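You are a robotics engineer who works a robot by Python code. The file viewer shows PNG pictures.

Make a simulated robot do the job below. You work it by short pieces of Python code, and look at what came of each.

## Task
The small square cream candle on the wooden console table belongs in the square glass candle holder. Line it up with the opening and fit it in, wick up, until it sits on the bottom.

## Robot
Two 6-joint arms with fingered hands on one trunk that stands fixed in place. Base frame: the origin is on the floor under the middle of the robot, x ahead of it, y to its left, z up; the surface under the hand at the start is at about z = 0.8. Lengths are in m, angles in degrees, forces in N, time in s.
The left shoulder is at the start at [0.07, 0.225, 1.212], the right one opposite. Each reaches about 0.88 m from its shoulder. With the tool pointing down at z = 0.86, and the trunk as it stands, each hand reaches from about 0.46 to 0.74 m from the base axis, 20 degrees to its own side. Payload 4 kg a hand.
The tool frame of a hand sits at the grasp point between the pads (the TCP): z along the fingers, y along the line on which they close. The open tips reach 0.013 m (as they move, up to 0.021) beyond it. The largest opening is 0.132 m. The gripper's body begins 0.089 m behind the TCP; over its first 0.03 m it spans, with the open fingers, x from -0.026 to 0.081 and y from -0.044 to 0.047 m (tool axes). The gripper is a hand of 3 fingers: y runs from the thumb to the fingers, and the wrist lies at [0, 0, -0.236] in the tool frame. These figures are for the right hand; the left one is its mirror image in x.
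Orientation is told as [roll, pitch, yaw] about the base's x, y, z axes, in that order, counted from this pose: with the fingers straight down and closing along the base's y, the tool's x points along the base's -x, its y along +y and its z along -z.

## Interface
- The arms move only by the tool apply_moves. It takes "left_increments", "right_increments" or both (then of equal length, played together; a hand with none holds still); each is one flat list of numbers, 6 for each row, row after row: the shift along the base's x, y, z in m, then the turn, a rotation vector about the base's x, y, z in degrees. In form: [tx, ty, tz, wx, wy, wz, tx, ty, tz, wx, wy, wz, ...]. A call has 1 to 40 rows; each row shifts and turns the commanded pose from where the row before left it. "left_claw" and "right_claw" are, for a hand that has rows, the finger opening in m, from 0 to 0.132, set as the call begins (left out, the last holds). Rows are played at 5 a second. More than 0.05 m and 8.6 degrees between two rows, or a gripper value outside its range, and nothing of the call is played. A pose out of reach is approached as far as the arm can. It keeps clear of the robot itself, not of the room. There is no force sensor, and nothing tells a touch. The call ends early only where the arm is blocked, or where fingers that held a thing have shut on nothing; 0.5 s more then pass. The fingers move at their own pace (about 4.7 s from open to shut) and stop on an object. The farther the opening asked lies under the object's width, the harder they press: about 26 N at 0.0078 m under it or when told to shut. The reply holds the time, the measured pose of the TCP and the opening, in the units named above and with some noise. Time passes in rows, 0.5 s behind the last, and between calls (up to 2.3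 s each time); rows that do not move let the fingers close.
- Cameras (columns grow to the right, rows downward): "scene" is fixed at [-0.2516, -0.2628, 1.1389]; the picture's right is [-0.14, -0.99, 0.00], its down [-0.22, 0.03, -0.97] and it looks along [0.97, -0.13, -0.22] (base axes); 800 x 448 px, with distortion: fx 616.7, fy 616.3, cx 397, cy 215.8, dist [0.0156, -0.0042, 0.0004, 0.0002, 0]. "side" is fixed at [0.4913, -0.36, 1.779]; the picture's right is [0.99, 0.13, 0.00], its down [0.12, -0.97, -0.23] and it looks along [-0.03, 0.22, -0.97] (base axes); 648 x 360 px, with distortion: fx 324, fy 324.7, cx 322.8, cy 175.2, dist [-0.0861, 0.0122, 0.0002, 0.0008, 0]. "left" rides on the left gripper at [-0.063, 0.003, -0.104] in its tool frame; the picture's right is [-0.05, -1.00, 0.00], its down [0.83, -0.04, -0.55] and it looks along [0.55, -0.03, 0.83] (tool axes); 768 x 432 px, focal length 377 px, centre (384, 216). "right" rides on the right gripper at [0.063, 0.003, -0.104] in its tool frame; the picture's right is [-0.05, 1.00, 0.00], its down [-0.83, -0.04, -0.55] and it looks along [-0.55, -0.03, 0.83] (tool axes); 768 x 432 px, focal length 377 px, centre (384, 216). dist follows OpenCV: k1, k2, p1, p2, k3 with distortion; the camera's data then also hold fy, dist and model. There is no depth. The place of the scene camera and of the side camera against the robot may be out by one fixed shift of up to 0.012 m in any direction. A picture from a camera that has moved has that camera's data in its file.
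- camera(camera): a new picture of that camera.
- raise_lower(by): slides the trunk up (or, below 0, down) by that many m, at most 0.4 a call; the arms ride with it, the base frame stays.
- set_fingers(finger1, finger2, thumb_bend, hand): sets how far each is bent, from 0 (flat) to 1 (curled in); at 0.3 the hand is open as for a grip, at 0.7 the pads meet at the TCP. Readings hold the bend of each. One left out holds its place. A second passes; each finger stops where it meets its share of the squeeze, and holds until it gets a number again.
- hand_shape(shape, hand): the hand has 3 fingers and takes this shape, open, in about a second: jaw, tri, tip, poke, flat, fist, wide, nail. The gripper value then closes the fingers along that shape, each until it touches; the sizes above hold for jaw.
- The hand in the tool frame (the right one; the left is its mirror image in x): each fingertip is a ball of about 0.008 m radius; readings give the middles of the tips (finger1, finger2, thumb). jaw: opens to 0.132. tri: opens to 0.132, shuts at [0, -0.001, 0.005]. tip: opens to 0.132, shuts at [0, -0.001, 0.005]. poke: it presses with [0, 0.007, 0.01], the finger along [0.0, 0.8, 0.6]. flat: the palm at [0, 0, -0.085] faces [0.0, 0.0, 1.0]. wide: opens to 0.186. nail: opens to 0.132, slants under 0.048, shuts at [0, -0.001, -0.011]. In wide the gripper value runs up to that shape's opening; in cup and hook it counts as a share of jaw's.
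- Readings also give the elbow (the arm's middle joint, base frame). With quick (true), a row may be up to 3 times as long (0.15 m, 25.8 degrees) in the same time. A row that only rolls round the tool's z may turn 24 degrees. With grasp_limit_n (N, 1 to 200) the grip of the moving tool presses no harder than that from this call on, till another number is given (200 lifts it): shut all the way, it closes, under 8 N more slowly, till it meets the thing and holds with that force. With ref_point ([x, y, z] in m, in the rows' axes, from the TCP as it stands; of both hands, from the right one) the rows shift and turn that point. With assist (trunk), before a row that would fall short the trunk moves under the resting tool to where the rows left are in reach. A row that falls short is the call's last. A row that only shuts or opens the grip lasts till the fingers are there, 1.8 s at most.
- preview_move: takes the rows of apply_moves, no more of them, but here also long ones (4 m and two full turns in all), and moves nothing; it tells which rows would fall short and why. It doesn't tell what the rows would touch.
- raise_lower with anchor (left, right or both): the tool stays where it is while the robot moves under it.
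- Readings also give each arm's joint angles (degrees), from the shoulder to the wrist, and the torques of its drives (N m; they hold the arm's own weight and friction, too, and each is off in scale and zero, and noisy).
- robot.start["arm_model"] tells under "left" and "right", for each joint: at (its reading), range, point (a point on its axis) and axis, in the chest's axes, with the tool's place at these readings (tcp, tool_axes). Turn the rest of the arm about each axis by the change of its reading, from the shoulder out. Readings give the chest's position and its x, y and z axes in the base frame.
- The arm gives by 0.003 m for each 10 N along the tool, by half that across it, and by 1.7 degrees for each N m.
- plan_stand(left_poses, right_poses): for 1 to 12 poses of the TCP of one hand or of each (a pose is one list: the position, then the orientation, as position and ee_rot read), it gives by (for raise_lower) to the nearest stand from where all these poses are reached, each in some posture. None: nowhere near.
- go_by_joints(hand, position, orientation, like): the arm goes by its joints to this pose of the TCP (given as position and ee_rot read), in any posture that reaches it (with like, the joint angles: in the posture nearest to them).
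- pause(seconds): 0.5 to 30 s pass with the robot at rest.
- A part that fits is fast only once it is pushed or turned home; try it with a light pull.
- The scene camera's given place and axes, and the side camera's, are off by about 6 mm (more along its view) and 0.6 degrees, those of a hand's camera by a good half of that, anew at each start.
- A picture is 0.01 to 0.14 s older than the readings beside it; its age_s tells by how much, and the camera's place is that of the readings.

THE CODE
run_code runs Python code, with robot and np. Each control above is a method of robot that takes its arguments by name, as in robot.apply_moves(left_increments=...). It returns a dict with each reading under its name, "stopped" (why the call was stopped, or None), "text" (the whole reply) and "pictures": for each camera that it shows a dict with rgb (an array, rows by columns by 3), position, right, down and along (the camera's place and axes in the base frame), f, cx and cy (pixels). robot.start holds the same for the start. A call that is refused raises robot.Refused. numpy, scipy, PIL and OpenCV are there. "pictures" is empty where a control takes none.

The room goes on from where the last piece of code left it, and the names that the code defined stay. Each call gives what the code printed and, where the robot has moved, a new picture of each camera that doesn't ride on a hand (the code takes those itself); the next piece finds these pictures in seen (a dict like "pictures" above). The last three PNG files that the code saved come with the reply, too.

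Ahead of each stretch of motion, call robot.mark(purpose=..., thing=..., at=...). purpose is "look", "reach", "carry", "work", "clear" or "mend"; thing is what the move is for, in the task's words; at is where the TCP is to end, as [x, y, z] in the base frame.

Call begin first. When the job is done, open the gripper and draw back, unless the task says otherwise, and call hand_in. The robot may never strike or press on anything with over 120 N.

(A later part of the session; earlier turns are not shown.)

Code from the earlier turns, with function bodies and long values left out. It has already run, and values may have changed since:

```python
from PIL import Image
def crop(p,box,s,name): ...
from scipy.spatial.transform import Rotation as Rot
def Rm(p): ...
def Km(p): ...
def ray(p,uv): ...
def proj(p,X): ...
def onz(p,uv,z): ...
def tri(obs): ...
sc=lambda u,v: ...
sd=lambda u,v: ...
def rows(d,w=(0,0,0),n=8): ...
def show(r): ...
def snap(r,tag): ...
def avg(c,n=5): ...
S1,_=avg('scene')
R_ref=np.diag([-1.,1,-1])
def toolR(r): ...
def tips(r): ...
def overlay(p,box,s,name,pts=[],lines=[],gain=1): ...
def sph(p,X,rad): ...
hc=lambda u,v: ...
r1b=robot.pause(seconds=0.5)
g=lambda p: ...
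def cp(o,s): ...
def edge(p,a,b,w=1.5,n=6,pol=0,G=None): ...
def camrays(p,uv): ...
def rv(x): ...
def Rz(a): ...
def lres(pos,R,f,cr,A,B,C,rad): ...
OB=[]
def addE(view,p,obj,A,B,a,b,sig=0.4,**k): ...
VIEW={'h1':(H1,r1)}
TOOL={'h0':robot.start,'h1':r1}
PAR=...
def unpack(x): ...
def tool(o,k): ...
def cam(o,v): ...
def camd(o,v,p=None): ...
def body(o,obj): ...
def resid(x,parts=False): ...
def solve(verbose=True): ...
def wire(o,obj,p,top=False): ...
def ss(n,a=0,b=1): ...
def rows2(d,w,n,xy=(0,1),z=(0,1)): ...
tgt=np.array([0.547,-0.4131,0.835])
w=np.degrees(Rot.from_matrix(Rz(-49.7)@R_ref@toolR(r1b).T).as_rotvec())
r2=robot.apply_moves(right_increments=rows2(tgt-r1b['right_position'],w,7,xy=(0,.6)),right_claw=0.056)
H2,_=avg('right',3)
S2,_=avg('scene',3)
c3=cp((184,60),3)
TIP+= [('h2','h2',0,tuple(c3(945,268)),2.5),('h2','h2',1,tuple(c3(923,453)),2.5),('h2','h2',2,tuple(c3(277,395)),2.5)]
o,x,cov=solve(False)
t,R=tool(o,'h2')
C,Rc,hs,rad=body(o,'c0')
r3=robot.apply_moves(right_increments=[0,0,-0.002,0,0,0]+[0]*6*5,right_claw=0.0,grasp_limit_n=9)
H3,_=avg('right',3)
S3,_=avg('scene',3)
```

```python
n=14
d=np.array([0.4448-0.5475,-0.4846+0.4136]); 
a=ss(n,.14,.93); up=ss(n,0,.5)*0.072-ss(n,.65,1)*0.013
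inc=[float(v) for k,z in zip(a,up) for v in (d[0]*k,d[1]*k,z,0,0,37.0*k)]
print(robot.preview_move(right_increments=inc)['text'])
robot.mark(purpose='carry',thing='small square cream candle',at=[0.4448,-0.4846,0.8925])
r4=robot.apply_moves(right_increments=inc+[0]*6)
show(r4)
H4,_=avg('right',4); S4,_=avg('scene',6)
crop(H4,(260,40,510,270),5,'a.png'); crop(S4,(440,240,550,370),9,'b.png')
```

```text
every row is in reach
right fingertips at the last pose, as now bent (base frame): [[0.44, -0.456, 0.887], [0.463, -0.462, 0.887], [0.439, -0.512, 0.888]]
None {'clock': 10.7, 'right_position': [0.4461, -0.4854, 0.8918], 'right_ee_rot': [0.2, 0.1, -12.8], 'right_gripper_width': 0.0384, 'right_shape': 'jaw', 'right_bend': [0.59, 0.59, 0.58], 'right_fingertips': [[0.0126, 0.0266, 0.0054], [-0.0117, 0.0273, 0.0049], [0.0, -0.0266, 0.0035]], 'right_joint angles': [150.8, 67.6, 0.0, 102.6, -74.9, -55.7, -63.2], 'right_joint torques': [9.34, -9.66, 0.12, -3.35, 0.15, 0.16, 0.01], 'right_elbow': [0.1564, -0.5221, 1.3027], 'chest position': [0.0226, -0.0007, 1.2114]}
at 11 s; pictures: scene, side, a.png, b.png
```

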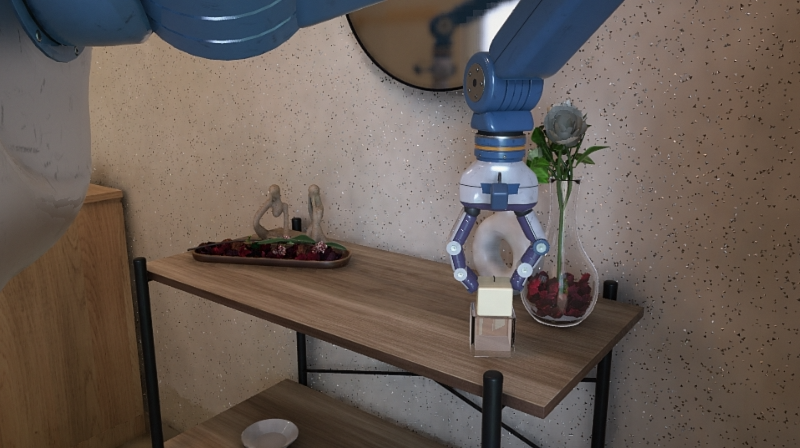

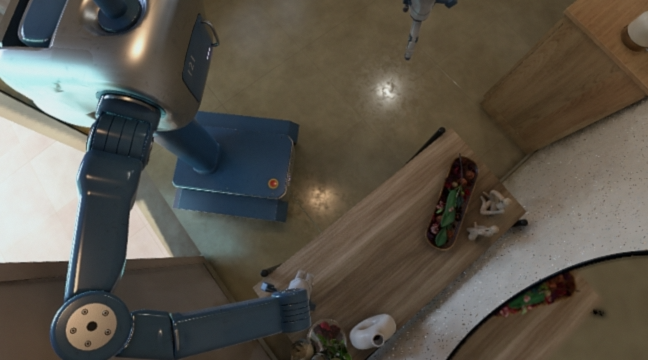

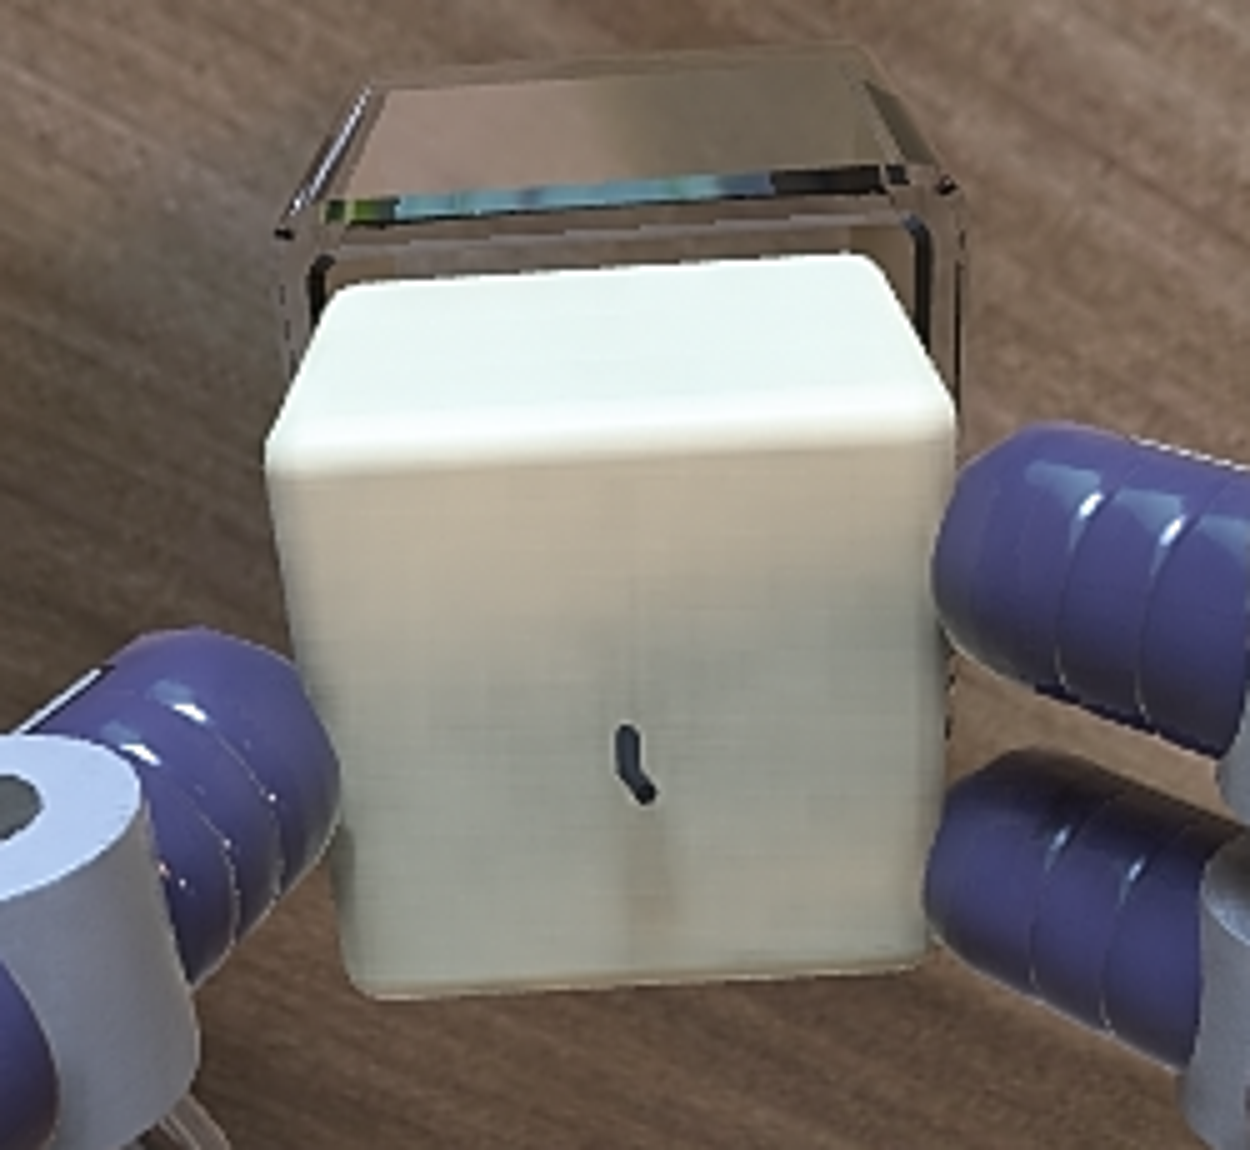

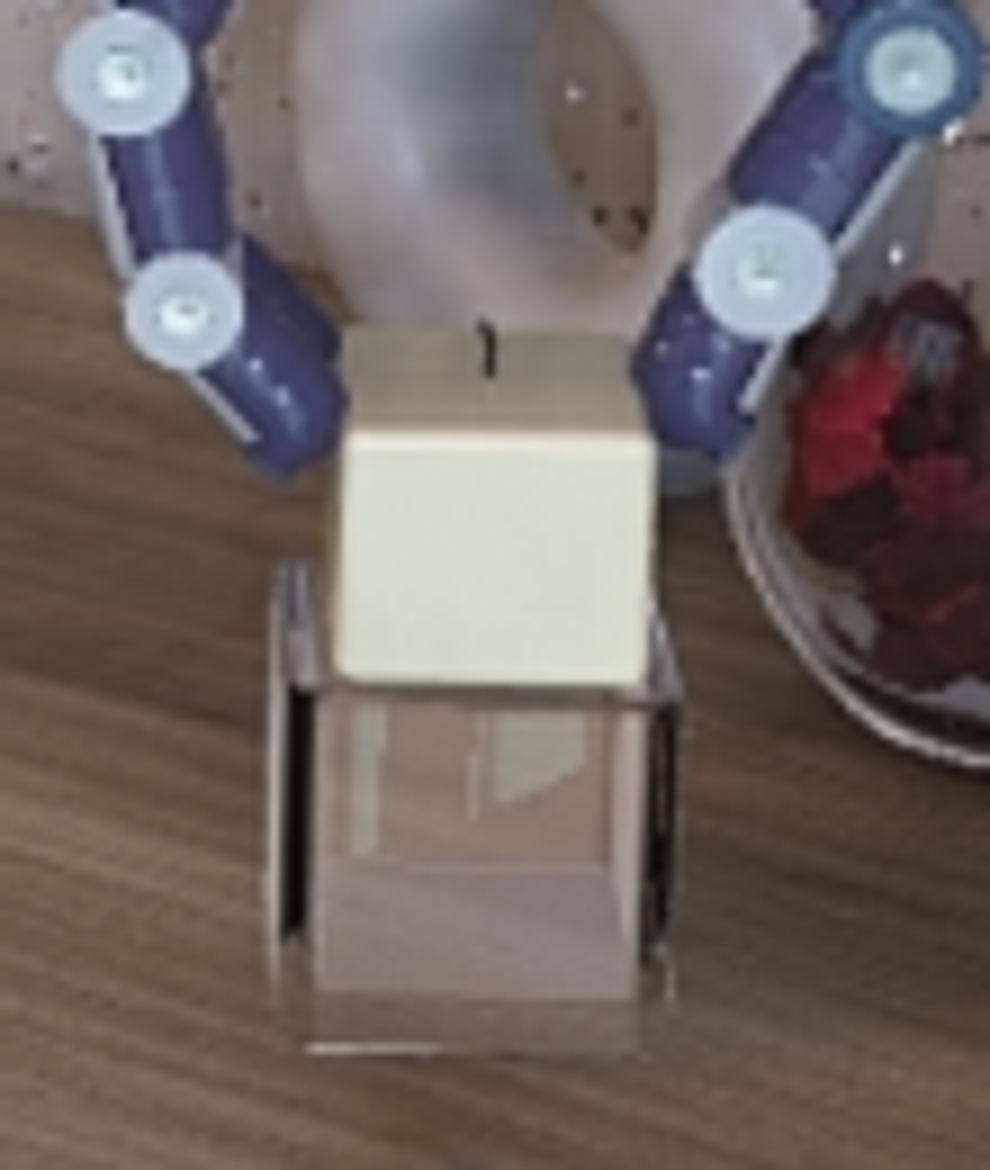

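```python
c5=cp((260,40),5); s9=cp((440,240),9)
NOB=len(OB)
VIEW['h4']=(H4,r4);TOOL['h4']=r4;PAR['h4']=(np.zeros(6),[.001]*3+[.15]*3)
PAR['g']=(np.array([0,0,.02,0,0,0]),[.02]*3+[3]*3)
addE('h4',H4,'c@h4',(-1,-1,-1),(-1,1,-1),c5(380,283),c5(830,255))
addE('h4',H4,'c@h4',(1,-1,1),(1,1,1),c5(400,999),c5(890,970))
addE('h4',H4,'c@h4',(-1,-1,1),(1,-1,1),c5(269,490),c5(290,630),n=3)
addE('h4',H4,'c@h4',(-1,-1,1),(1,-1,1),c5(336,900),c5(346,965),n=2)
addE('h4',H4,'c@h4',(-1,1,1),(1,1,1),c5(947,660),c5(942,770),n=2,sig=.8)
addE('h4',H4,'c@h4',(-1,-1,-1),(-1,-1,1),c5(326,310),c5(272,428),n=3)
addE('h4',H4,'c@h4',(-1,1,-1),(-1,1,1),c5(885,277),c5(948,392),n=3)
addE('scene',S4,'c@h4',(-1,-1,-1),(-1,1,-1),s9(360,682),s9(625,688),n=3,w=1)
addE('scene',S4,'c@h4',(-1,-1,-1),(-1,-1,1),s9(656,490),s9(650,660),n=3,w=1)
addE('scene',S4,'c@h4',(-1,1,-1),(-1,1,1),s9(338,490),s9(333,660),n=3,w=1,sig=.8)
addE('scene',S4,'c@h4',(1,-1,1),(1,1,1),s9(365,326),s9(610,333),n=3,w=1,sig=.8)
addE('h4',H4,'ho',(-1,-1,1),(-1,1,1),c5(400,198),c5(870,166),w=1)
addE('h4',H4,'hi',(-1,-1,1),(-1,1,1),c5(370,254),c5(870,222),w=1,sig=.7)
addE('h4',H4,'ho',(-1,1,1),(1,1,1),c5(965,230),c5(961,380),n=2,w=.6,sig=.7)
addE('h4',H4,'ho',(-1,-1,1),(1,-1,1),c5(277,260),c5(288,370),n=2,w=.6,sig=.7)
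addE('h4',H4,'ho',(-1,-1,-1),(-1,1,-1),c5(400,72),c5(830,43),n=3,w=1,sig=1.)
o,x,cov=solve(False)
for b,rr in list(zip(OB,resid(x,True)))[NOB:]: print(b['view'],b['obj'],b['A'],b['B'],np.round(rr,1))
def rel(x):
    o=unpack(x);C,R,hs,rad=body(o,'c@h4');Ch,Rh,hh,_=body(o,'hi')
    bot=C-R[:,2]*(hs[2]+rad)
    return np.r_[Rh.T@(bot-Ch-[0,0,hh[2]])*1000,np.degrees(Rot.from_matrix(Rh.T@R).as_rotvec())]
J=np.array([(rel(x+1e-6*e)-rel(x))/1e-6 for e in np.eye(len(x))]).T
print('bottom rel rim',rel(x),'+-',np.sqrt(np.diag(J@cov@J.T)))
p=camd(o,'h4'); overlay(p,(260,40,510,270),5,'a.png',[],wire(o,'c@h4',p)+wire(o,'ho',p)+wire(o,'hi',p,True))
p=camd(o,'scene',S4); overlay(p,(440,240,550,370),9,'b.png',[],wire(o,'c@h4',p)+wire(o,'ho',p)+wire(o,'hi',p,True))
```

```text
hc [-0.0024 -0.002   0.0002 -0.5266 -0.0826 -0.1186] +- [0.0007 0.0008 0.0008 0.2504 0.2327 0.2696]
sc [-0.0045 -0.0063  0.0046 -0.215   0.4305  0.1325] +- [0.004  0.0058 0.0052 0.286  0.3187 0.3558]
h0 [ 0.      0.     -0.     -0.0113 -0.001   0.003 ] +- [0.001  0.0009 0.0009 0.1488 0.15   0.1499]
h1 [ 0.0014  0.0002 -0.0002  0.0534 -0.0892 -0.0048] +- [0.0009 0.0006 0.0006 0.1515 0.174  0.1373]
c [  0.5488  -0.4129 -49.565    0.0419   0.0368   0.0025] +- [0.001  0.0007 0.3687 0.0003 0.0004 0.0004]
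h [  0.4458  -0.4849 -12.3869   0.0525   0.0504   0.0445] +- [0.001  0.0009 0.402  0.0003 0.0007 0.0003]
tz [0.8003] +- [0.0012]
h2 [-0.0004 -0.0003 -0.0001 -0.0184  0.0156 -0.0046] +- [0.0008 0.0006 0.0007 0.1469 0.1461 0.1445]
h4 [-0.0005  0.0001  0.0003  0.016   0.0062 -0.001 ] +- [0.0009 0.0008 0.0007 0.1496 0.1444 0.1465]
g [ 0.0003 -0.001   0.0212 -0.6141 -1.8755  0.3403] +- [0.0006 0.0004 0.0008 0.4726 0.6317 0.4172]
h4 c@h4 [-1. -1. -1.] [-1.  1. -1.] [ 0.2  0.  -0.  -0.1 -0.1 -0.1]
h4 c@h4 [ 1. -1.  1.] [1. 1. 1.] [0.1 0.1 0.1 0.2 0.3 0.3]
h4 c@h4 [-1. -1.  1.] [ 1. -1.  1.] [-0.1 -0.1 -0. ]
h4 c@h4 [-1. -1.  1.] [ 1. -1.  1.] [-4.5  0.6]
h4 c@h4 [-1.  1.  1.] [1. 1. 1.] [-2.  -0.4]
h4 c@h4 [-1. -1. -1.] [-1. -1.  1.] [0.1 0.1 0.3]
h4 c@h4 [-1.  1. -1.] [-1.  1.  1.] [0.1 0.4 0.4]
scene c@h4 [-1. -1. -1.] [-1.  1. -1.] [ 0.6  0.2 -0.1]
scene c@h4 [-1. -1. -1.] [-1. -1.  1.] [0.3 0.2 0.2]
scene c@h4 [-1.  1. -1.] [-1.  1.  1.] [-0.4 -0.4 -0. ]
scene c@h4 [ 1. -1.  1.] [1. 1. 1.] [-0.4  0.3 -0.1]
h4 ho [-1. -1.  1.] [-1.  1.  1.] [ 0.1  0.1 -1.4  0.5  0.3  0.2]
h4 hi [-1. -1.  1.] [-1.  1.  1.] [-0.2  0.1  0.  -0.2 -0.1 -0.1]
h4 ho [-1.  1.  1.] [1. 1. 1.] [-1.  -0.8]
h4 ho [-1. -1.  1.] [ 1. -1.  1.] [-1.3 -0. ]
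h4 ho [-1. -1. -1.] [-1.  1. -1.] [-0.1  0.1 -0. ]
bottom rel rim [ 0.056  -1.4791  1.753  -0.406  -1.765  -0.077 ] +- [0.3131 0.2939 0.6714 0.4929 0.6398 0.4712]
at 11 s; pictures: a.png, b.png
```

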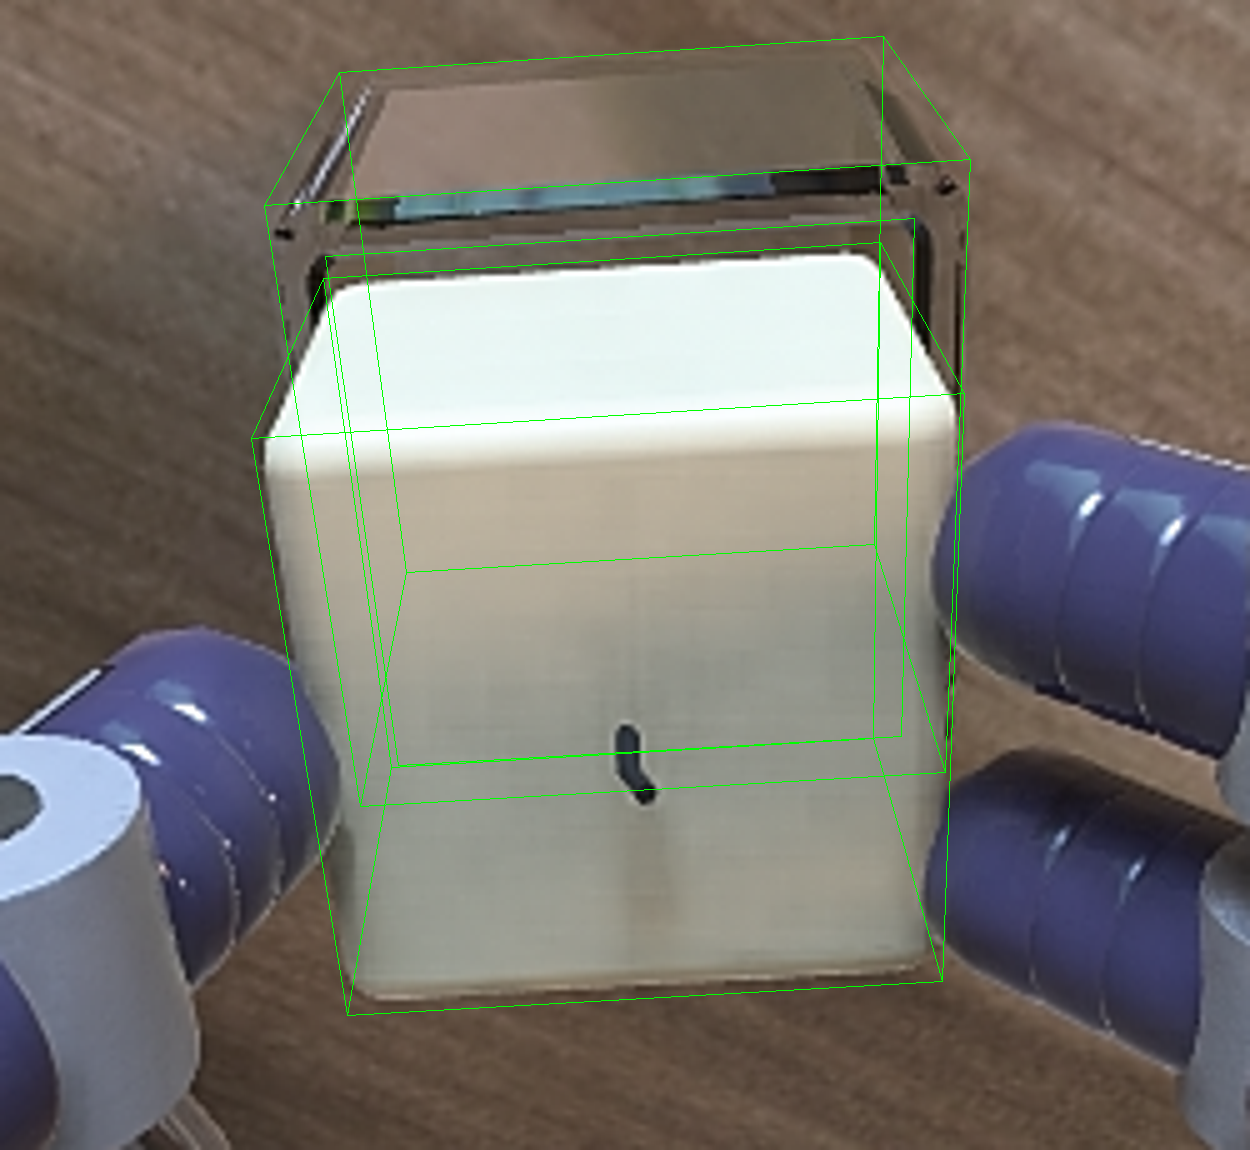

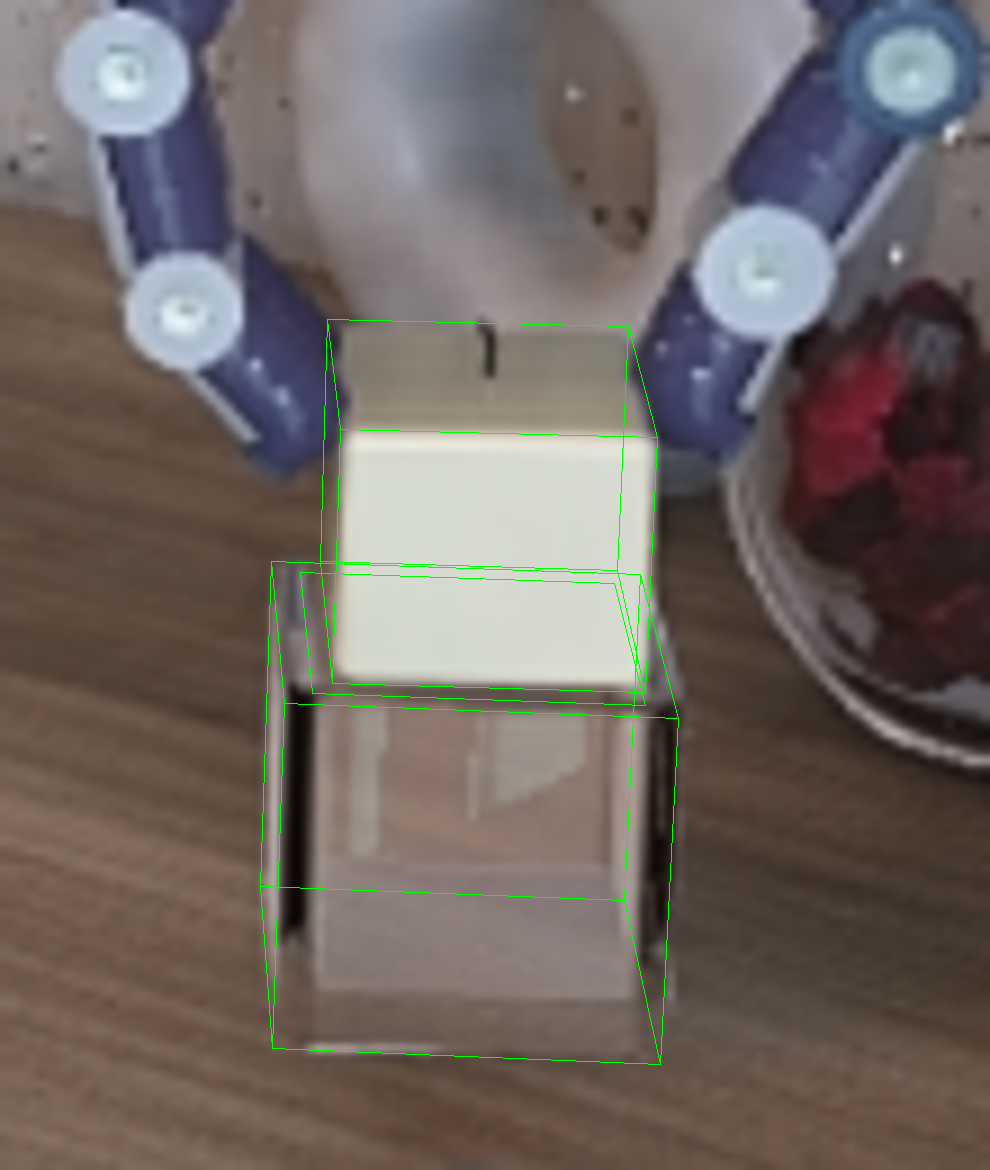

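```python
U=Rz(-12.4)[:,0];V=Rz(-12.4)[:,1]
dz=[-.0003,-.0017,-.003,-.004,-.005,-.005,-.004,-.002]
fv=[.8,.2,0,0,0,0,0,0]; ft=[0,.25,.25,.25,.25,0,0,0]
inc=[float(v) for z,a,b in zip(dz,fv,ft) for v in np.r_[V*.0014*a+U*.0007*b+[0,0,z],V*1.0*b]]
robot.mark(purpose='carry',thing='small square cream candle',at=[0.447,-0.4842,0.867])
r5=robot.apply_moves(right_increments=inc)
show(r5)
H5,_=avg('right',2); S5,_=avg('scene',3)
crop(H5,(260,40,510,270),5,'a.png'); crop(S5,(440,240,550,370),9,'b.png')
```

```text
None {'clock': 12.5, 'right_position': [0.4459, -0.4821, 0.8675], 'right_ee_rot': [0.2, 1.4, -12.9], 'right_gripper_width': 0.0384, 'right_shape': 'jaw', 'right_bend': [0.59, 0.59, 0.58], 'right_fingertips': [[0.0126, 0.0266, 0.0054], [-0.0117, 0.0273, 0.0049], [0.0, -0.0266, 0.0035]], 'right_joint angles': [143.2, 62.5, 0.0, 100.6, -69.7, -48.9, -65.2], 'right_joint torques': [10.27, -8.95, -0.06, -3.71, 0.18, 0.19, 0.0], 'right_elbow': [0.1841, -0.5138, 1.3124], 'chest position': [0.0229, -0.0005, 1.2113]}
at 12 s; pictures: scene, side, a.png, b.png
```

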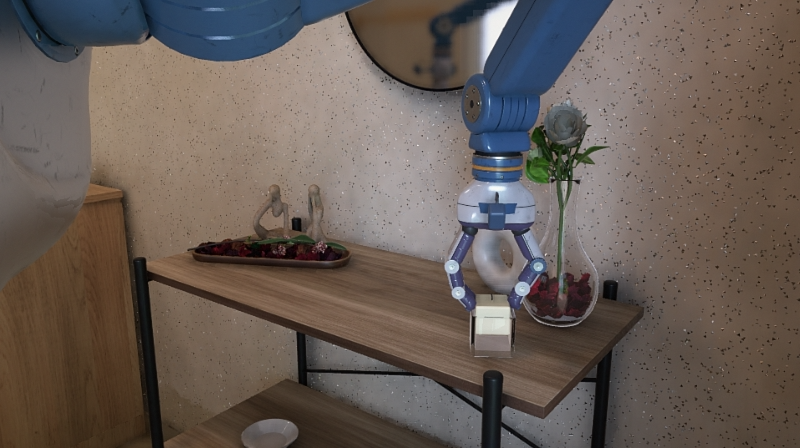

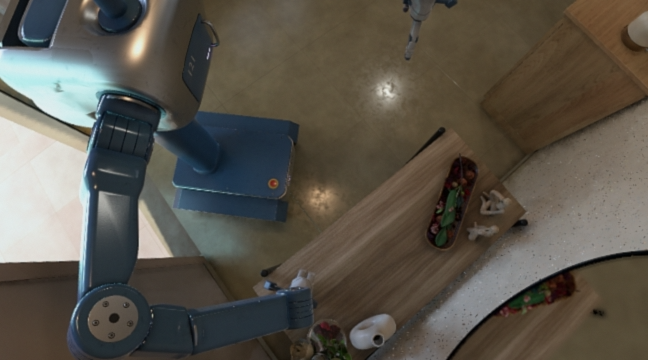

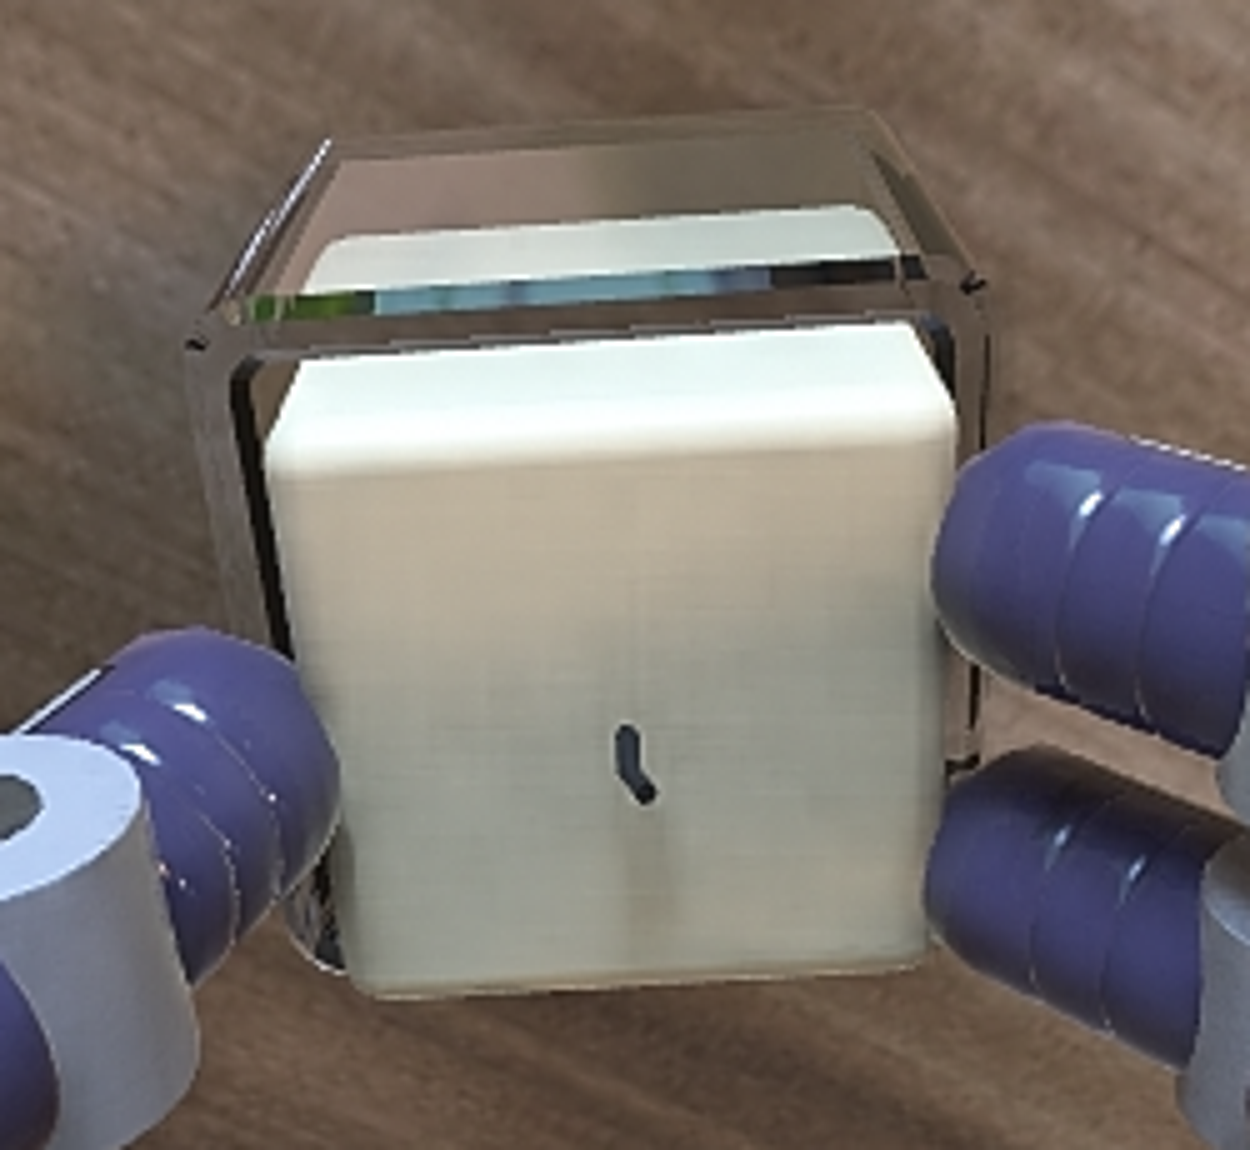

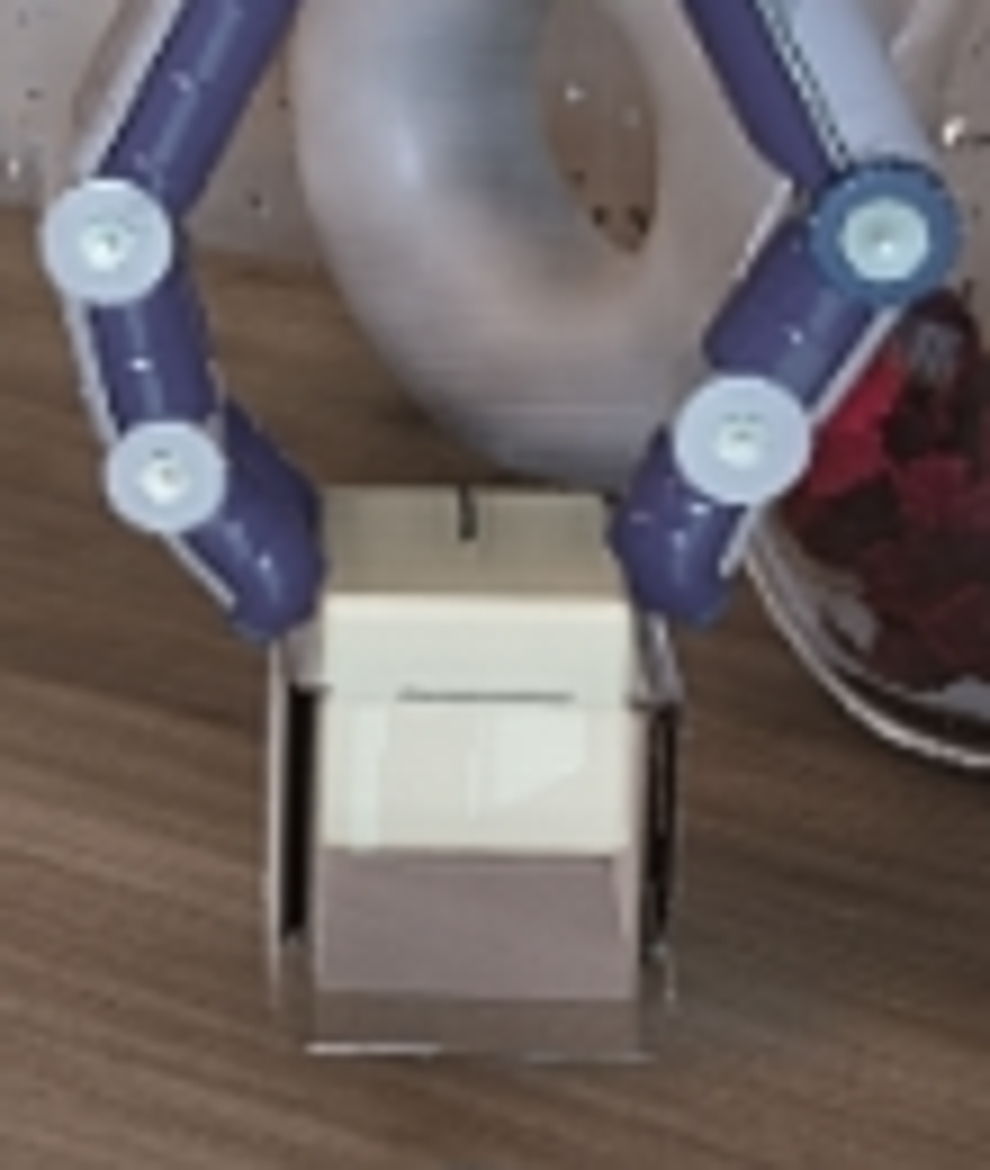

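```python
robot.mark(purpose='carry',thing='small square cream candle',at=[0.4458,-0.4826,0.865])
r6=robot.apply_moves(right_increments=[float(v) for z in (-.0015,-.001) for v in np.r_[-V*.0002+[0,0,z],0,0,0]])
show(r6)
robot.mark(purpose='clear',thing='small square cream candle',at=[0.4458,-0.4826,0.865])
r7=robot.apply_moves(right_increments=[0]*6,right_claw=0.05)
show(r7)
H7,_=avg('right',2); S7,_=avg('scene',3)
crop(H7,(260,40,510,270),5,'a.png'); crop(S7,(440,240,550,370),9,'b.png')
```

```text
None {'clock': 13.0, 'right_position': [0.4476, -0.4833, 0.8649], 'right_ee_rot': [0.3, 1.3, -12.9], 'right_gripper_width': 0.0384, 'right_shape': 'jaw', 'right_bend': [0.59, 0.59, 0.58], 'right_fingertips': [[0.0126, 0.0266, 0.0054], [-0.0117, 0.0273, 0.0049], [0.0, -0.0266, 0.0035]], 'right_joint angles': [142.8, 62.4, 0.0, 100.4, -69.6, -48.4, -65.4], 'right_joint torques': [10.17, -8.61, 0.19, -3.72, 0.09, 0.15, 0.03], 'right_elbow': [0.1841, -0.5097, 1.3137], 'chest position': [0.0228, -0.0006, 1.2114]}
None {'clock': 14.0, 'right_position': [0.4475, -0.4834, 0.8651], 'right_ee_rot': [0.3, 1.3, -12.9], 'right_gripper_width': 0.0487, 'right_shape': 'jaw', 'right_bend': [0.55, 0.55, 0.55], 'right_fingertips': [[0.0122, 0.0323, 0.0049], [-0.0122, 0.032, 0.0059], [-0.0007, -0.033, 0.0044]], 'right_joint angles': [142.8, 62.5, 0.0, 100.4, -69.6, -48.4, -65.4], 'right_joint torques': [10.5, -8.07, -0.02, -3.54, 0.1, 0.1, 0.05], 'right_elbow': [0.1852, -0.5127, 1.3125], 'chest position': [0.0227, -0.0006, 1.2114]}
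at 14 s; pictures: scene, side, a.png, b.png
```

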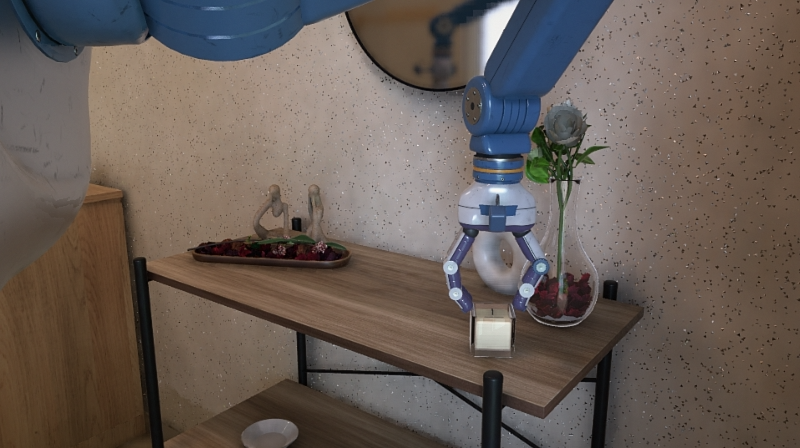

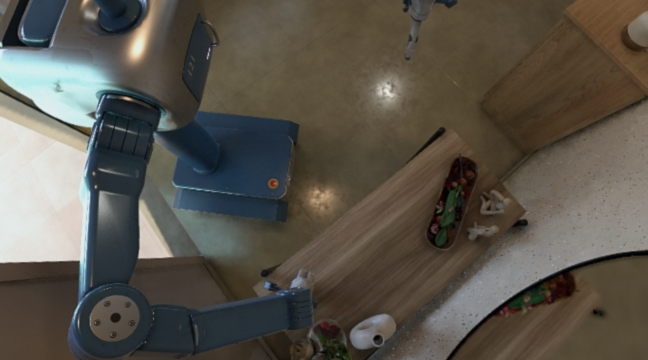

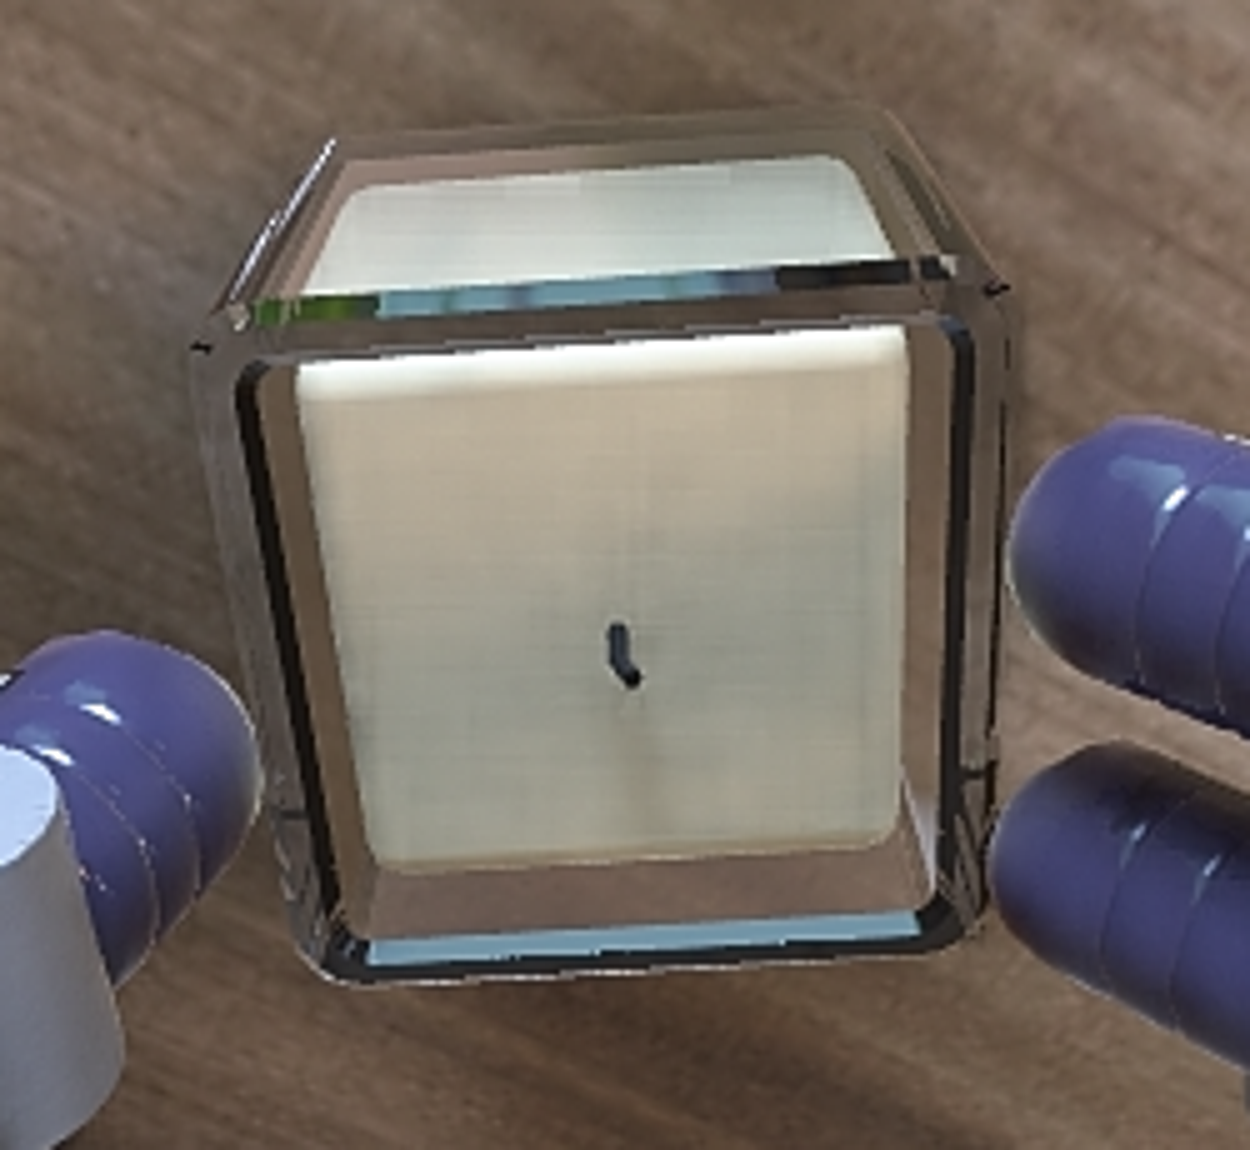

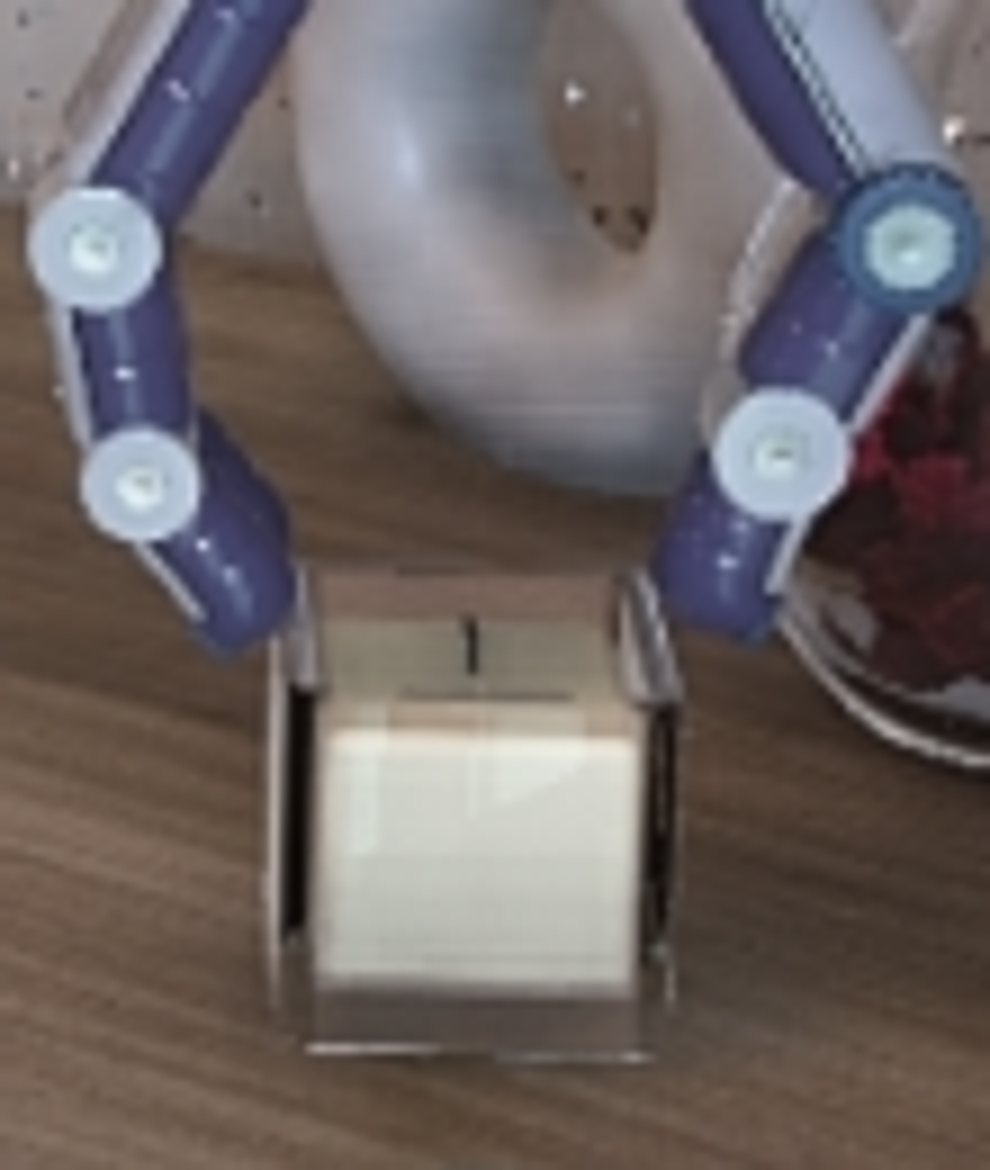

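```python
inc=rows2([0.01,0.08,0.11],[0,0,0],9,xy=(.2,1))
print(robot.preview_move(right_increments=inc)['text'])
robot.mark(purpose='clear',thing='small square cream candle',at=[0.4575,-0.4034,0.975])
r8=robot.apply_moves(right_increments=inc,right_claw=0.08)
show(r8)
H8,_=avg('right',2); S8,_=avg('scene',4)
# height of the wick's foot over the holder's middle
v=ray(camd(o,'scene'),s9(473,673)); p0=camd(o,'scene')['position']; print('candle top',p0+v*(o['h'][0]-p0[0])/v[0])
Image.fromarray(H8['rgb'].astype(np.uint8)).save('a.png')
both=np.hstack([S1['rgb'][90:380,450:630],S8['rgb'][90:380,450:630]]).astype(np.uint8)
Image.fromarray(both).resize((1440,1160),Image.BICUBIC).save('b.png')
```

```text
every row is in reach
right fingertips at the last pose, as now bent (base frame): [[0.452, -0.371, 0.97], [0.475, -0.376, 0.97], [0.449, -0.437, 0.971]]
None {'clock': 16.2, 'right_position': [0.4564, -0.4051, 0.9752], 'right_ee_rot': [0.2, 1.0, -12.7], 'right_gripper_width': 0.0789, 'right_shape': 'jaw', 'right_bend': [0.46, 0.46, 0.47], 'right_fingertips': [[0.0114, 0.0485, 0.0042], [-0.0117, 0.0477, 0.0054], [0.0, -0.049, 0.0042]], 'right_joint angles': [157.5, 50.6, 0.0, 111.5, -60.0, -54.9, -57.3], 'right_joint torques': [10.08, -7.41, 0.03, -4.59, 0.13, 0.05, 0.0], 'right_elbow': [0.1763, -0.4735, 1.39], 'chest position': [0.0227, -0.0003, 1.2113]}
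candle top [ 0.4458 -0.4859  0.8454]
at 16 s; pictures: scene, side, a.png, b.png
```

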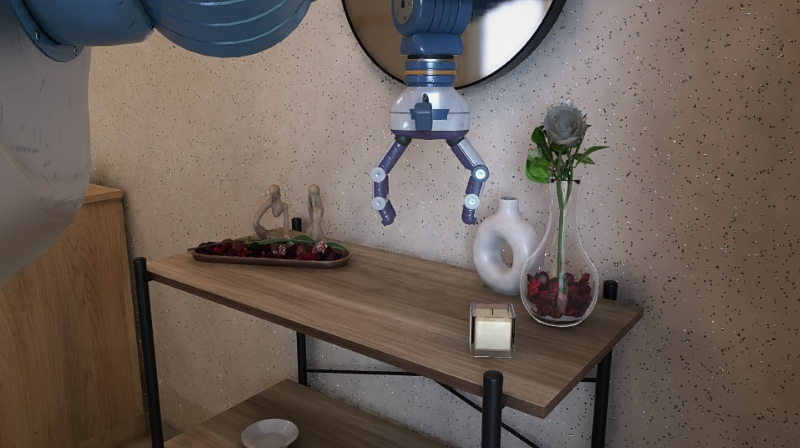

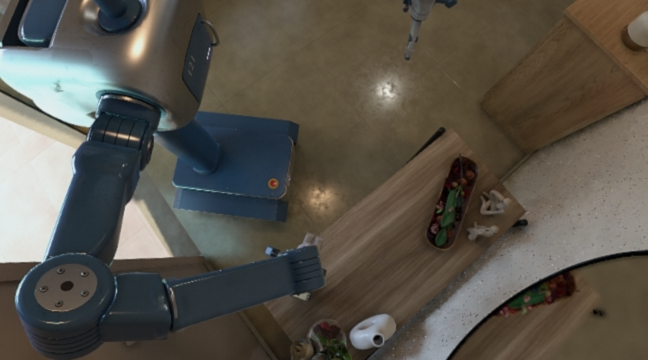

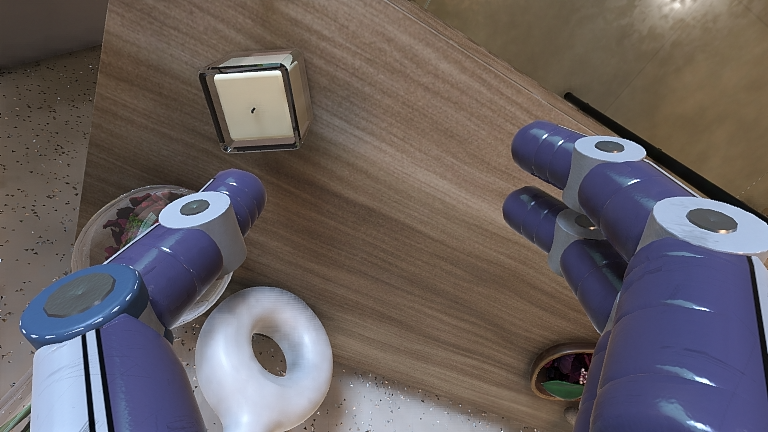

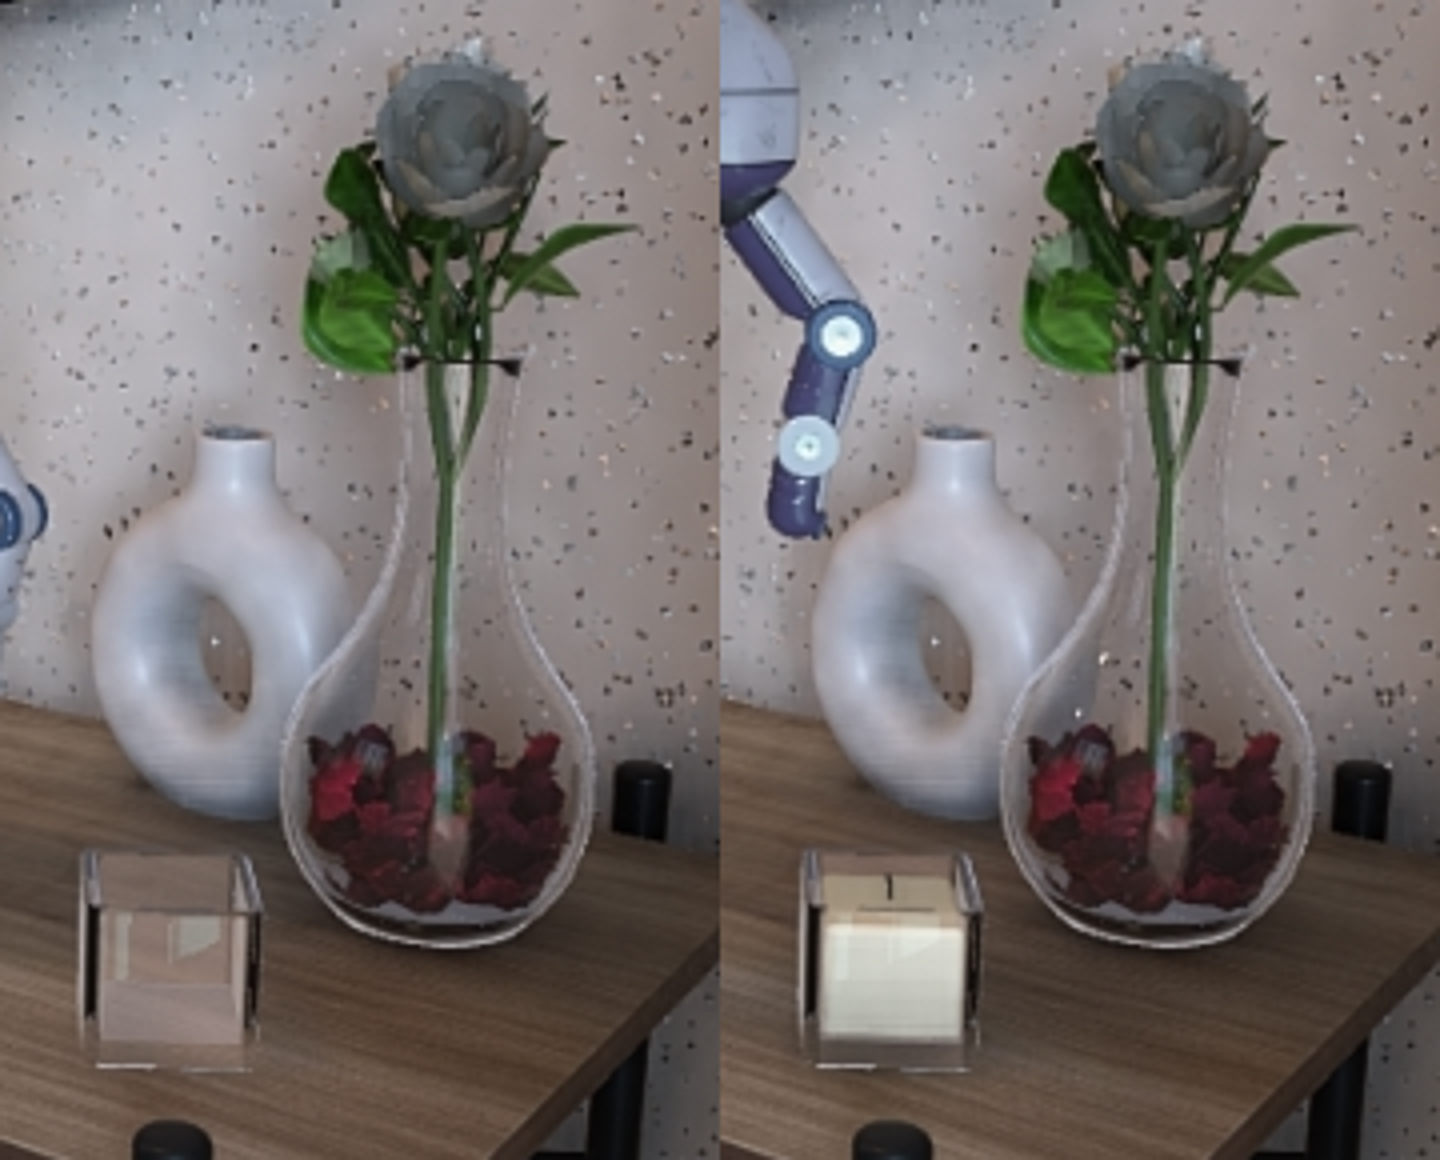

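Request:
hand_in()

```text
Handed in.
```

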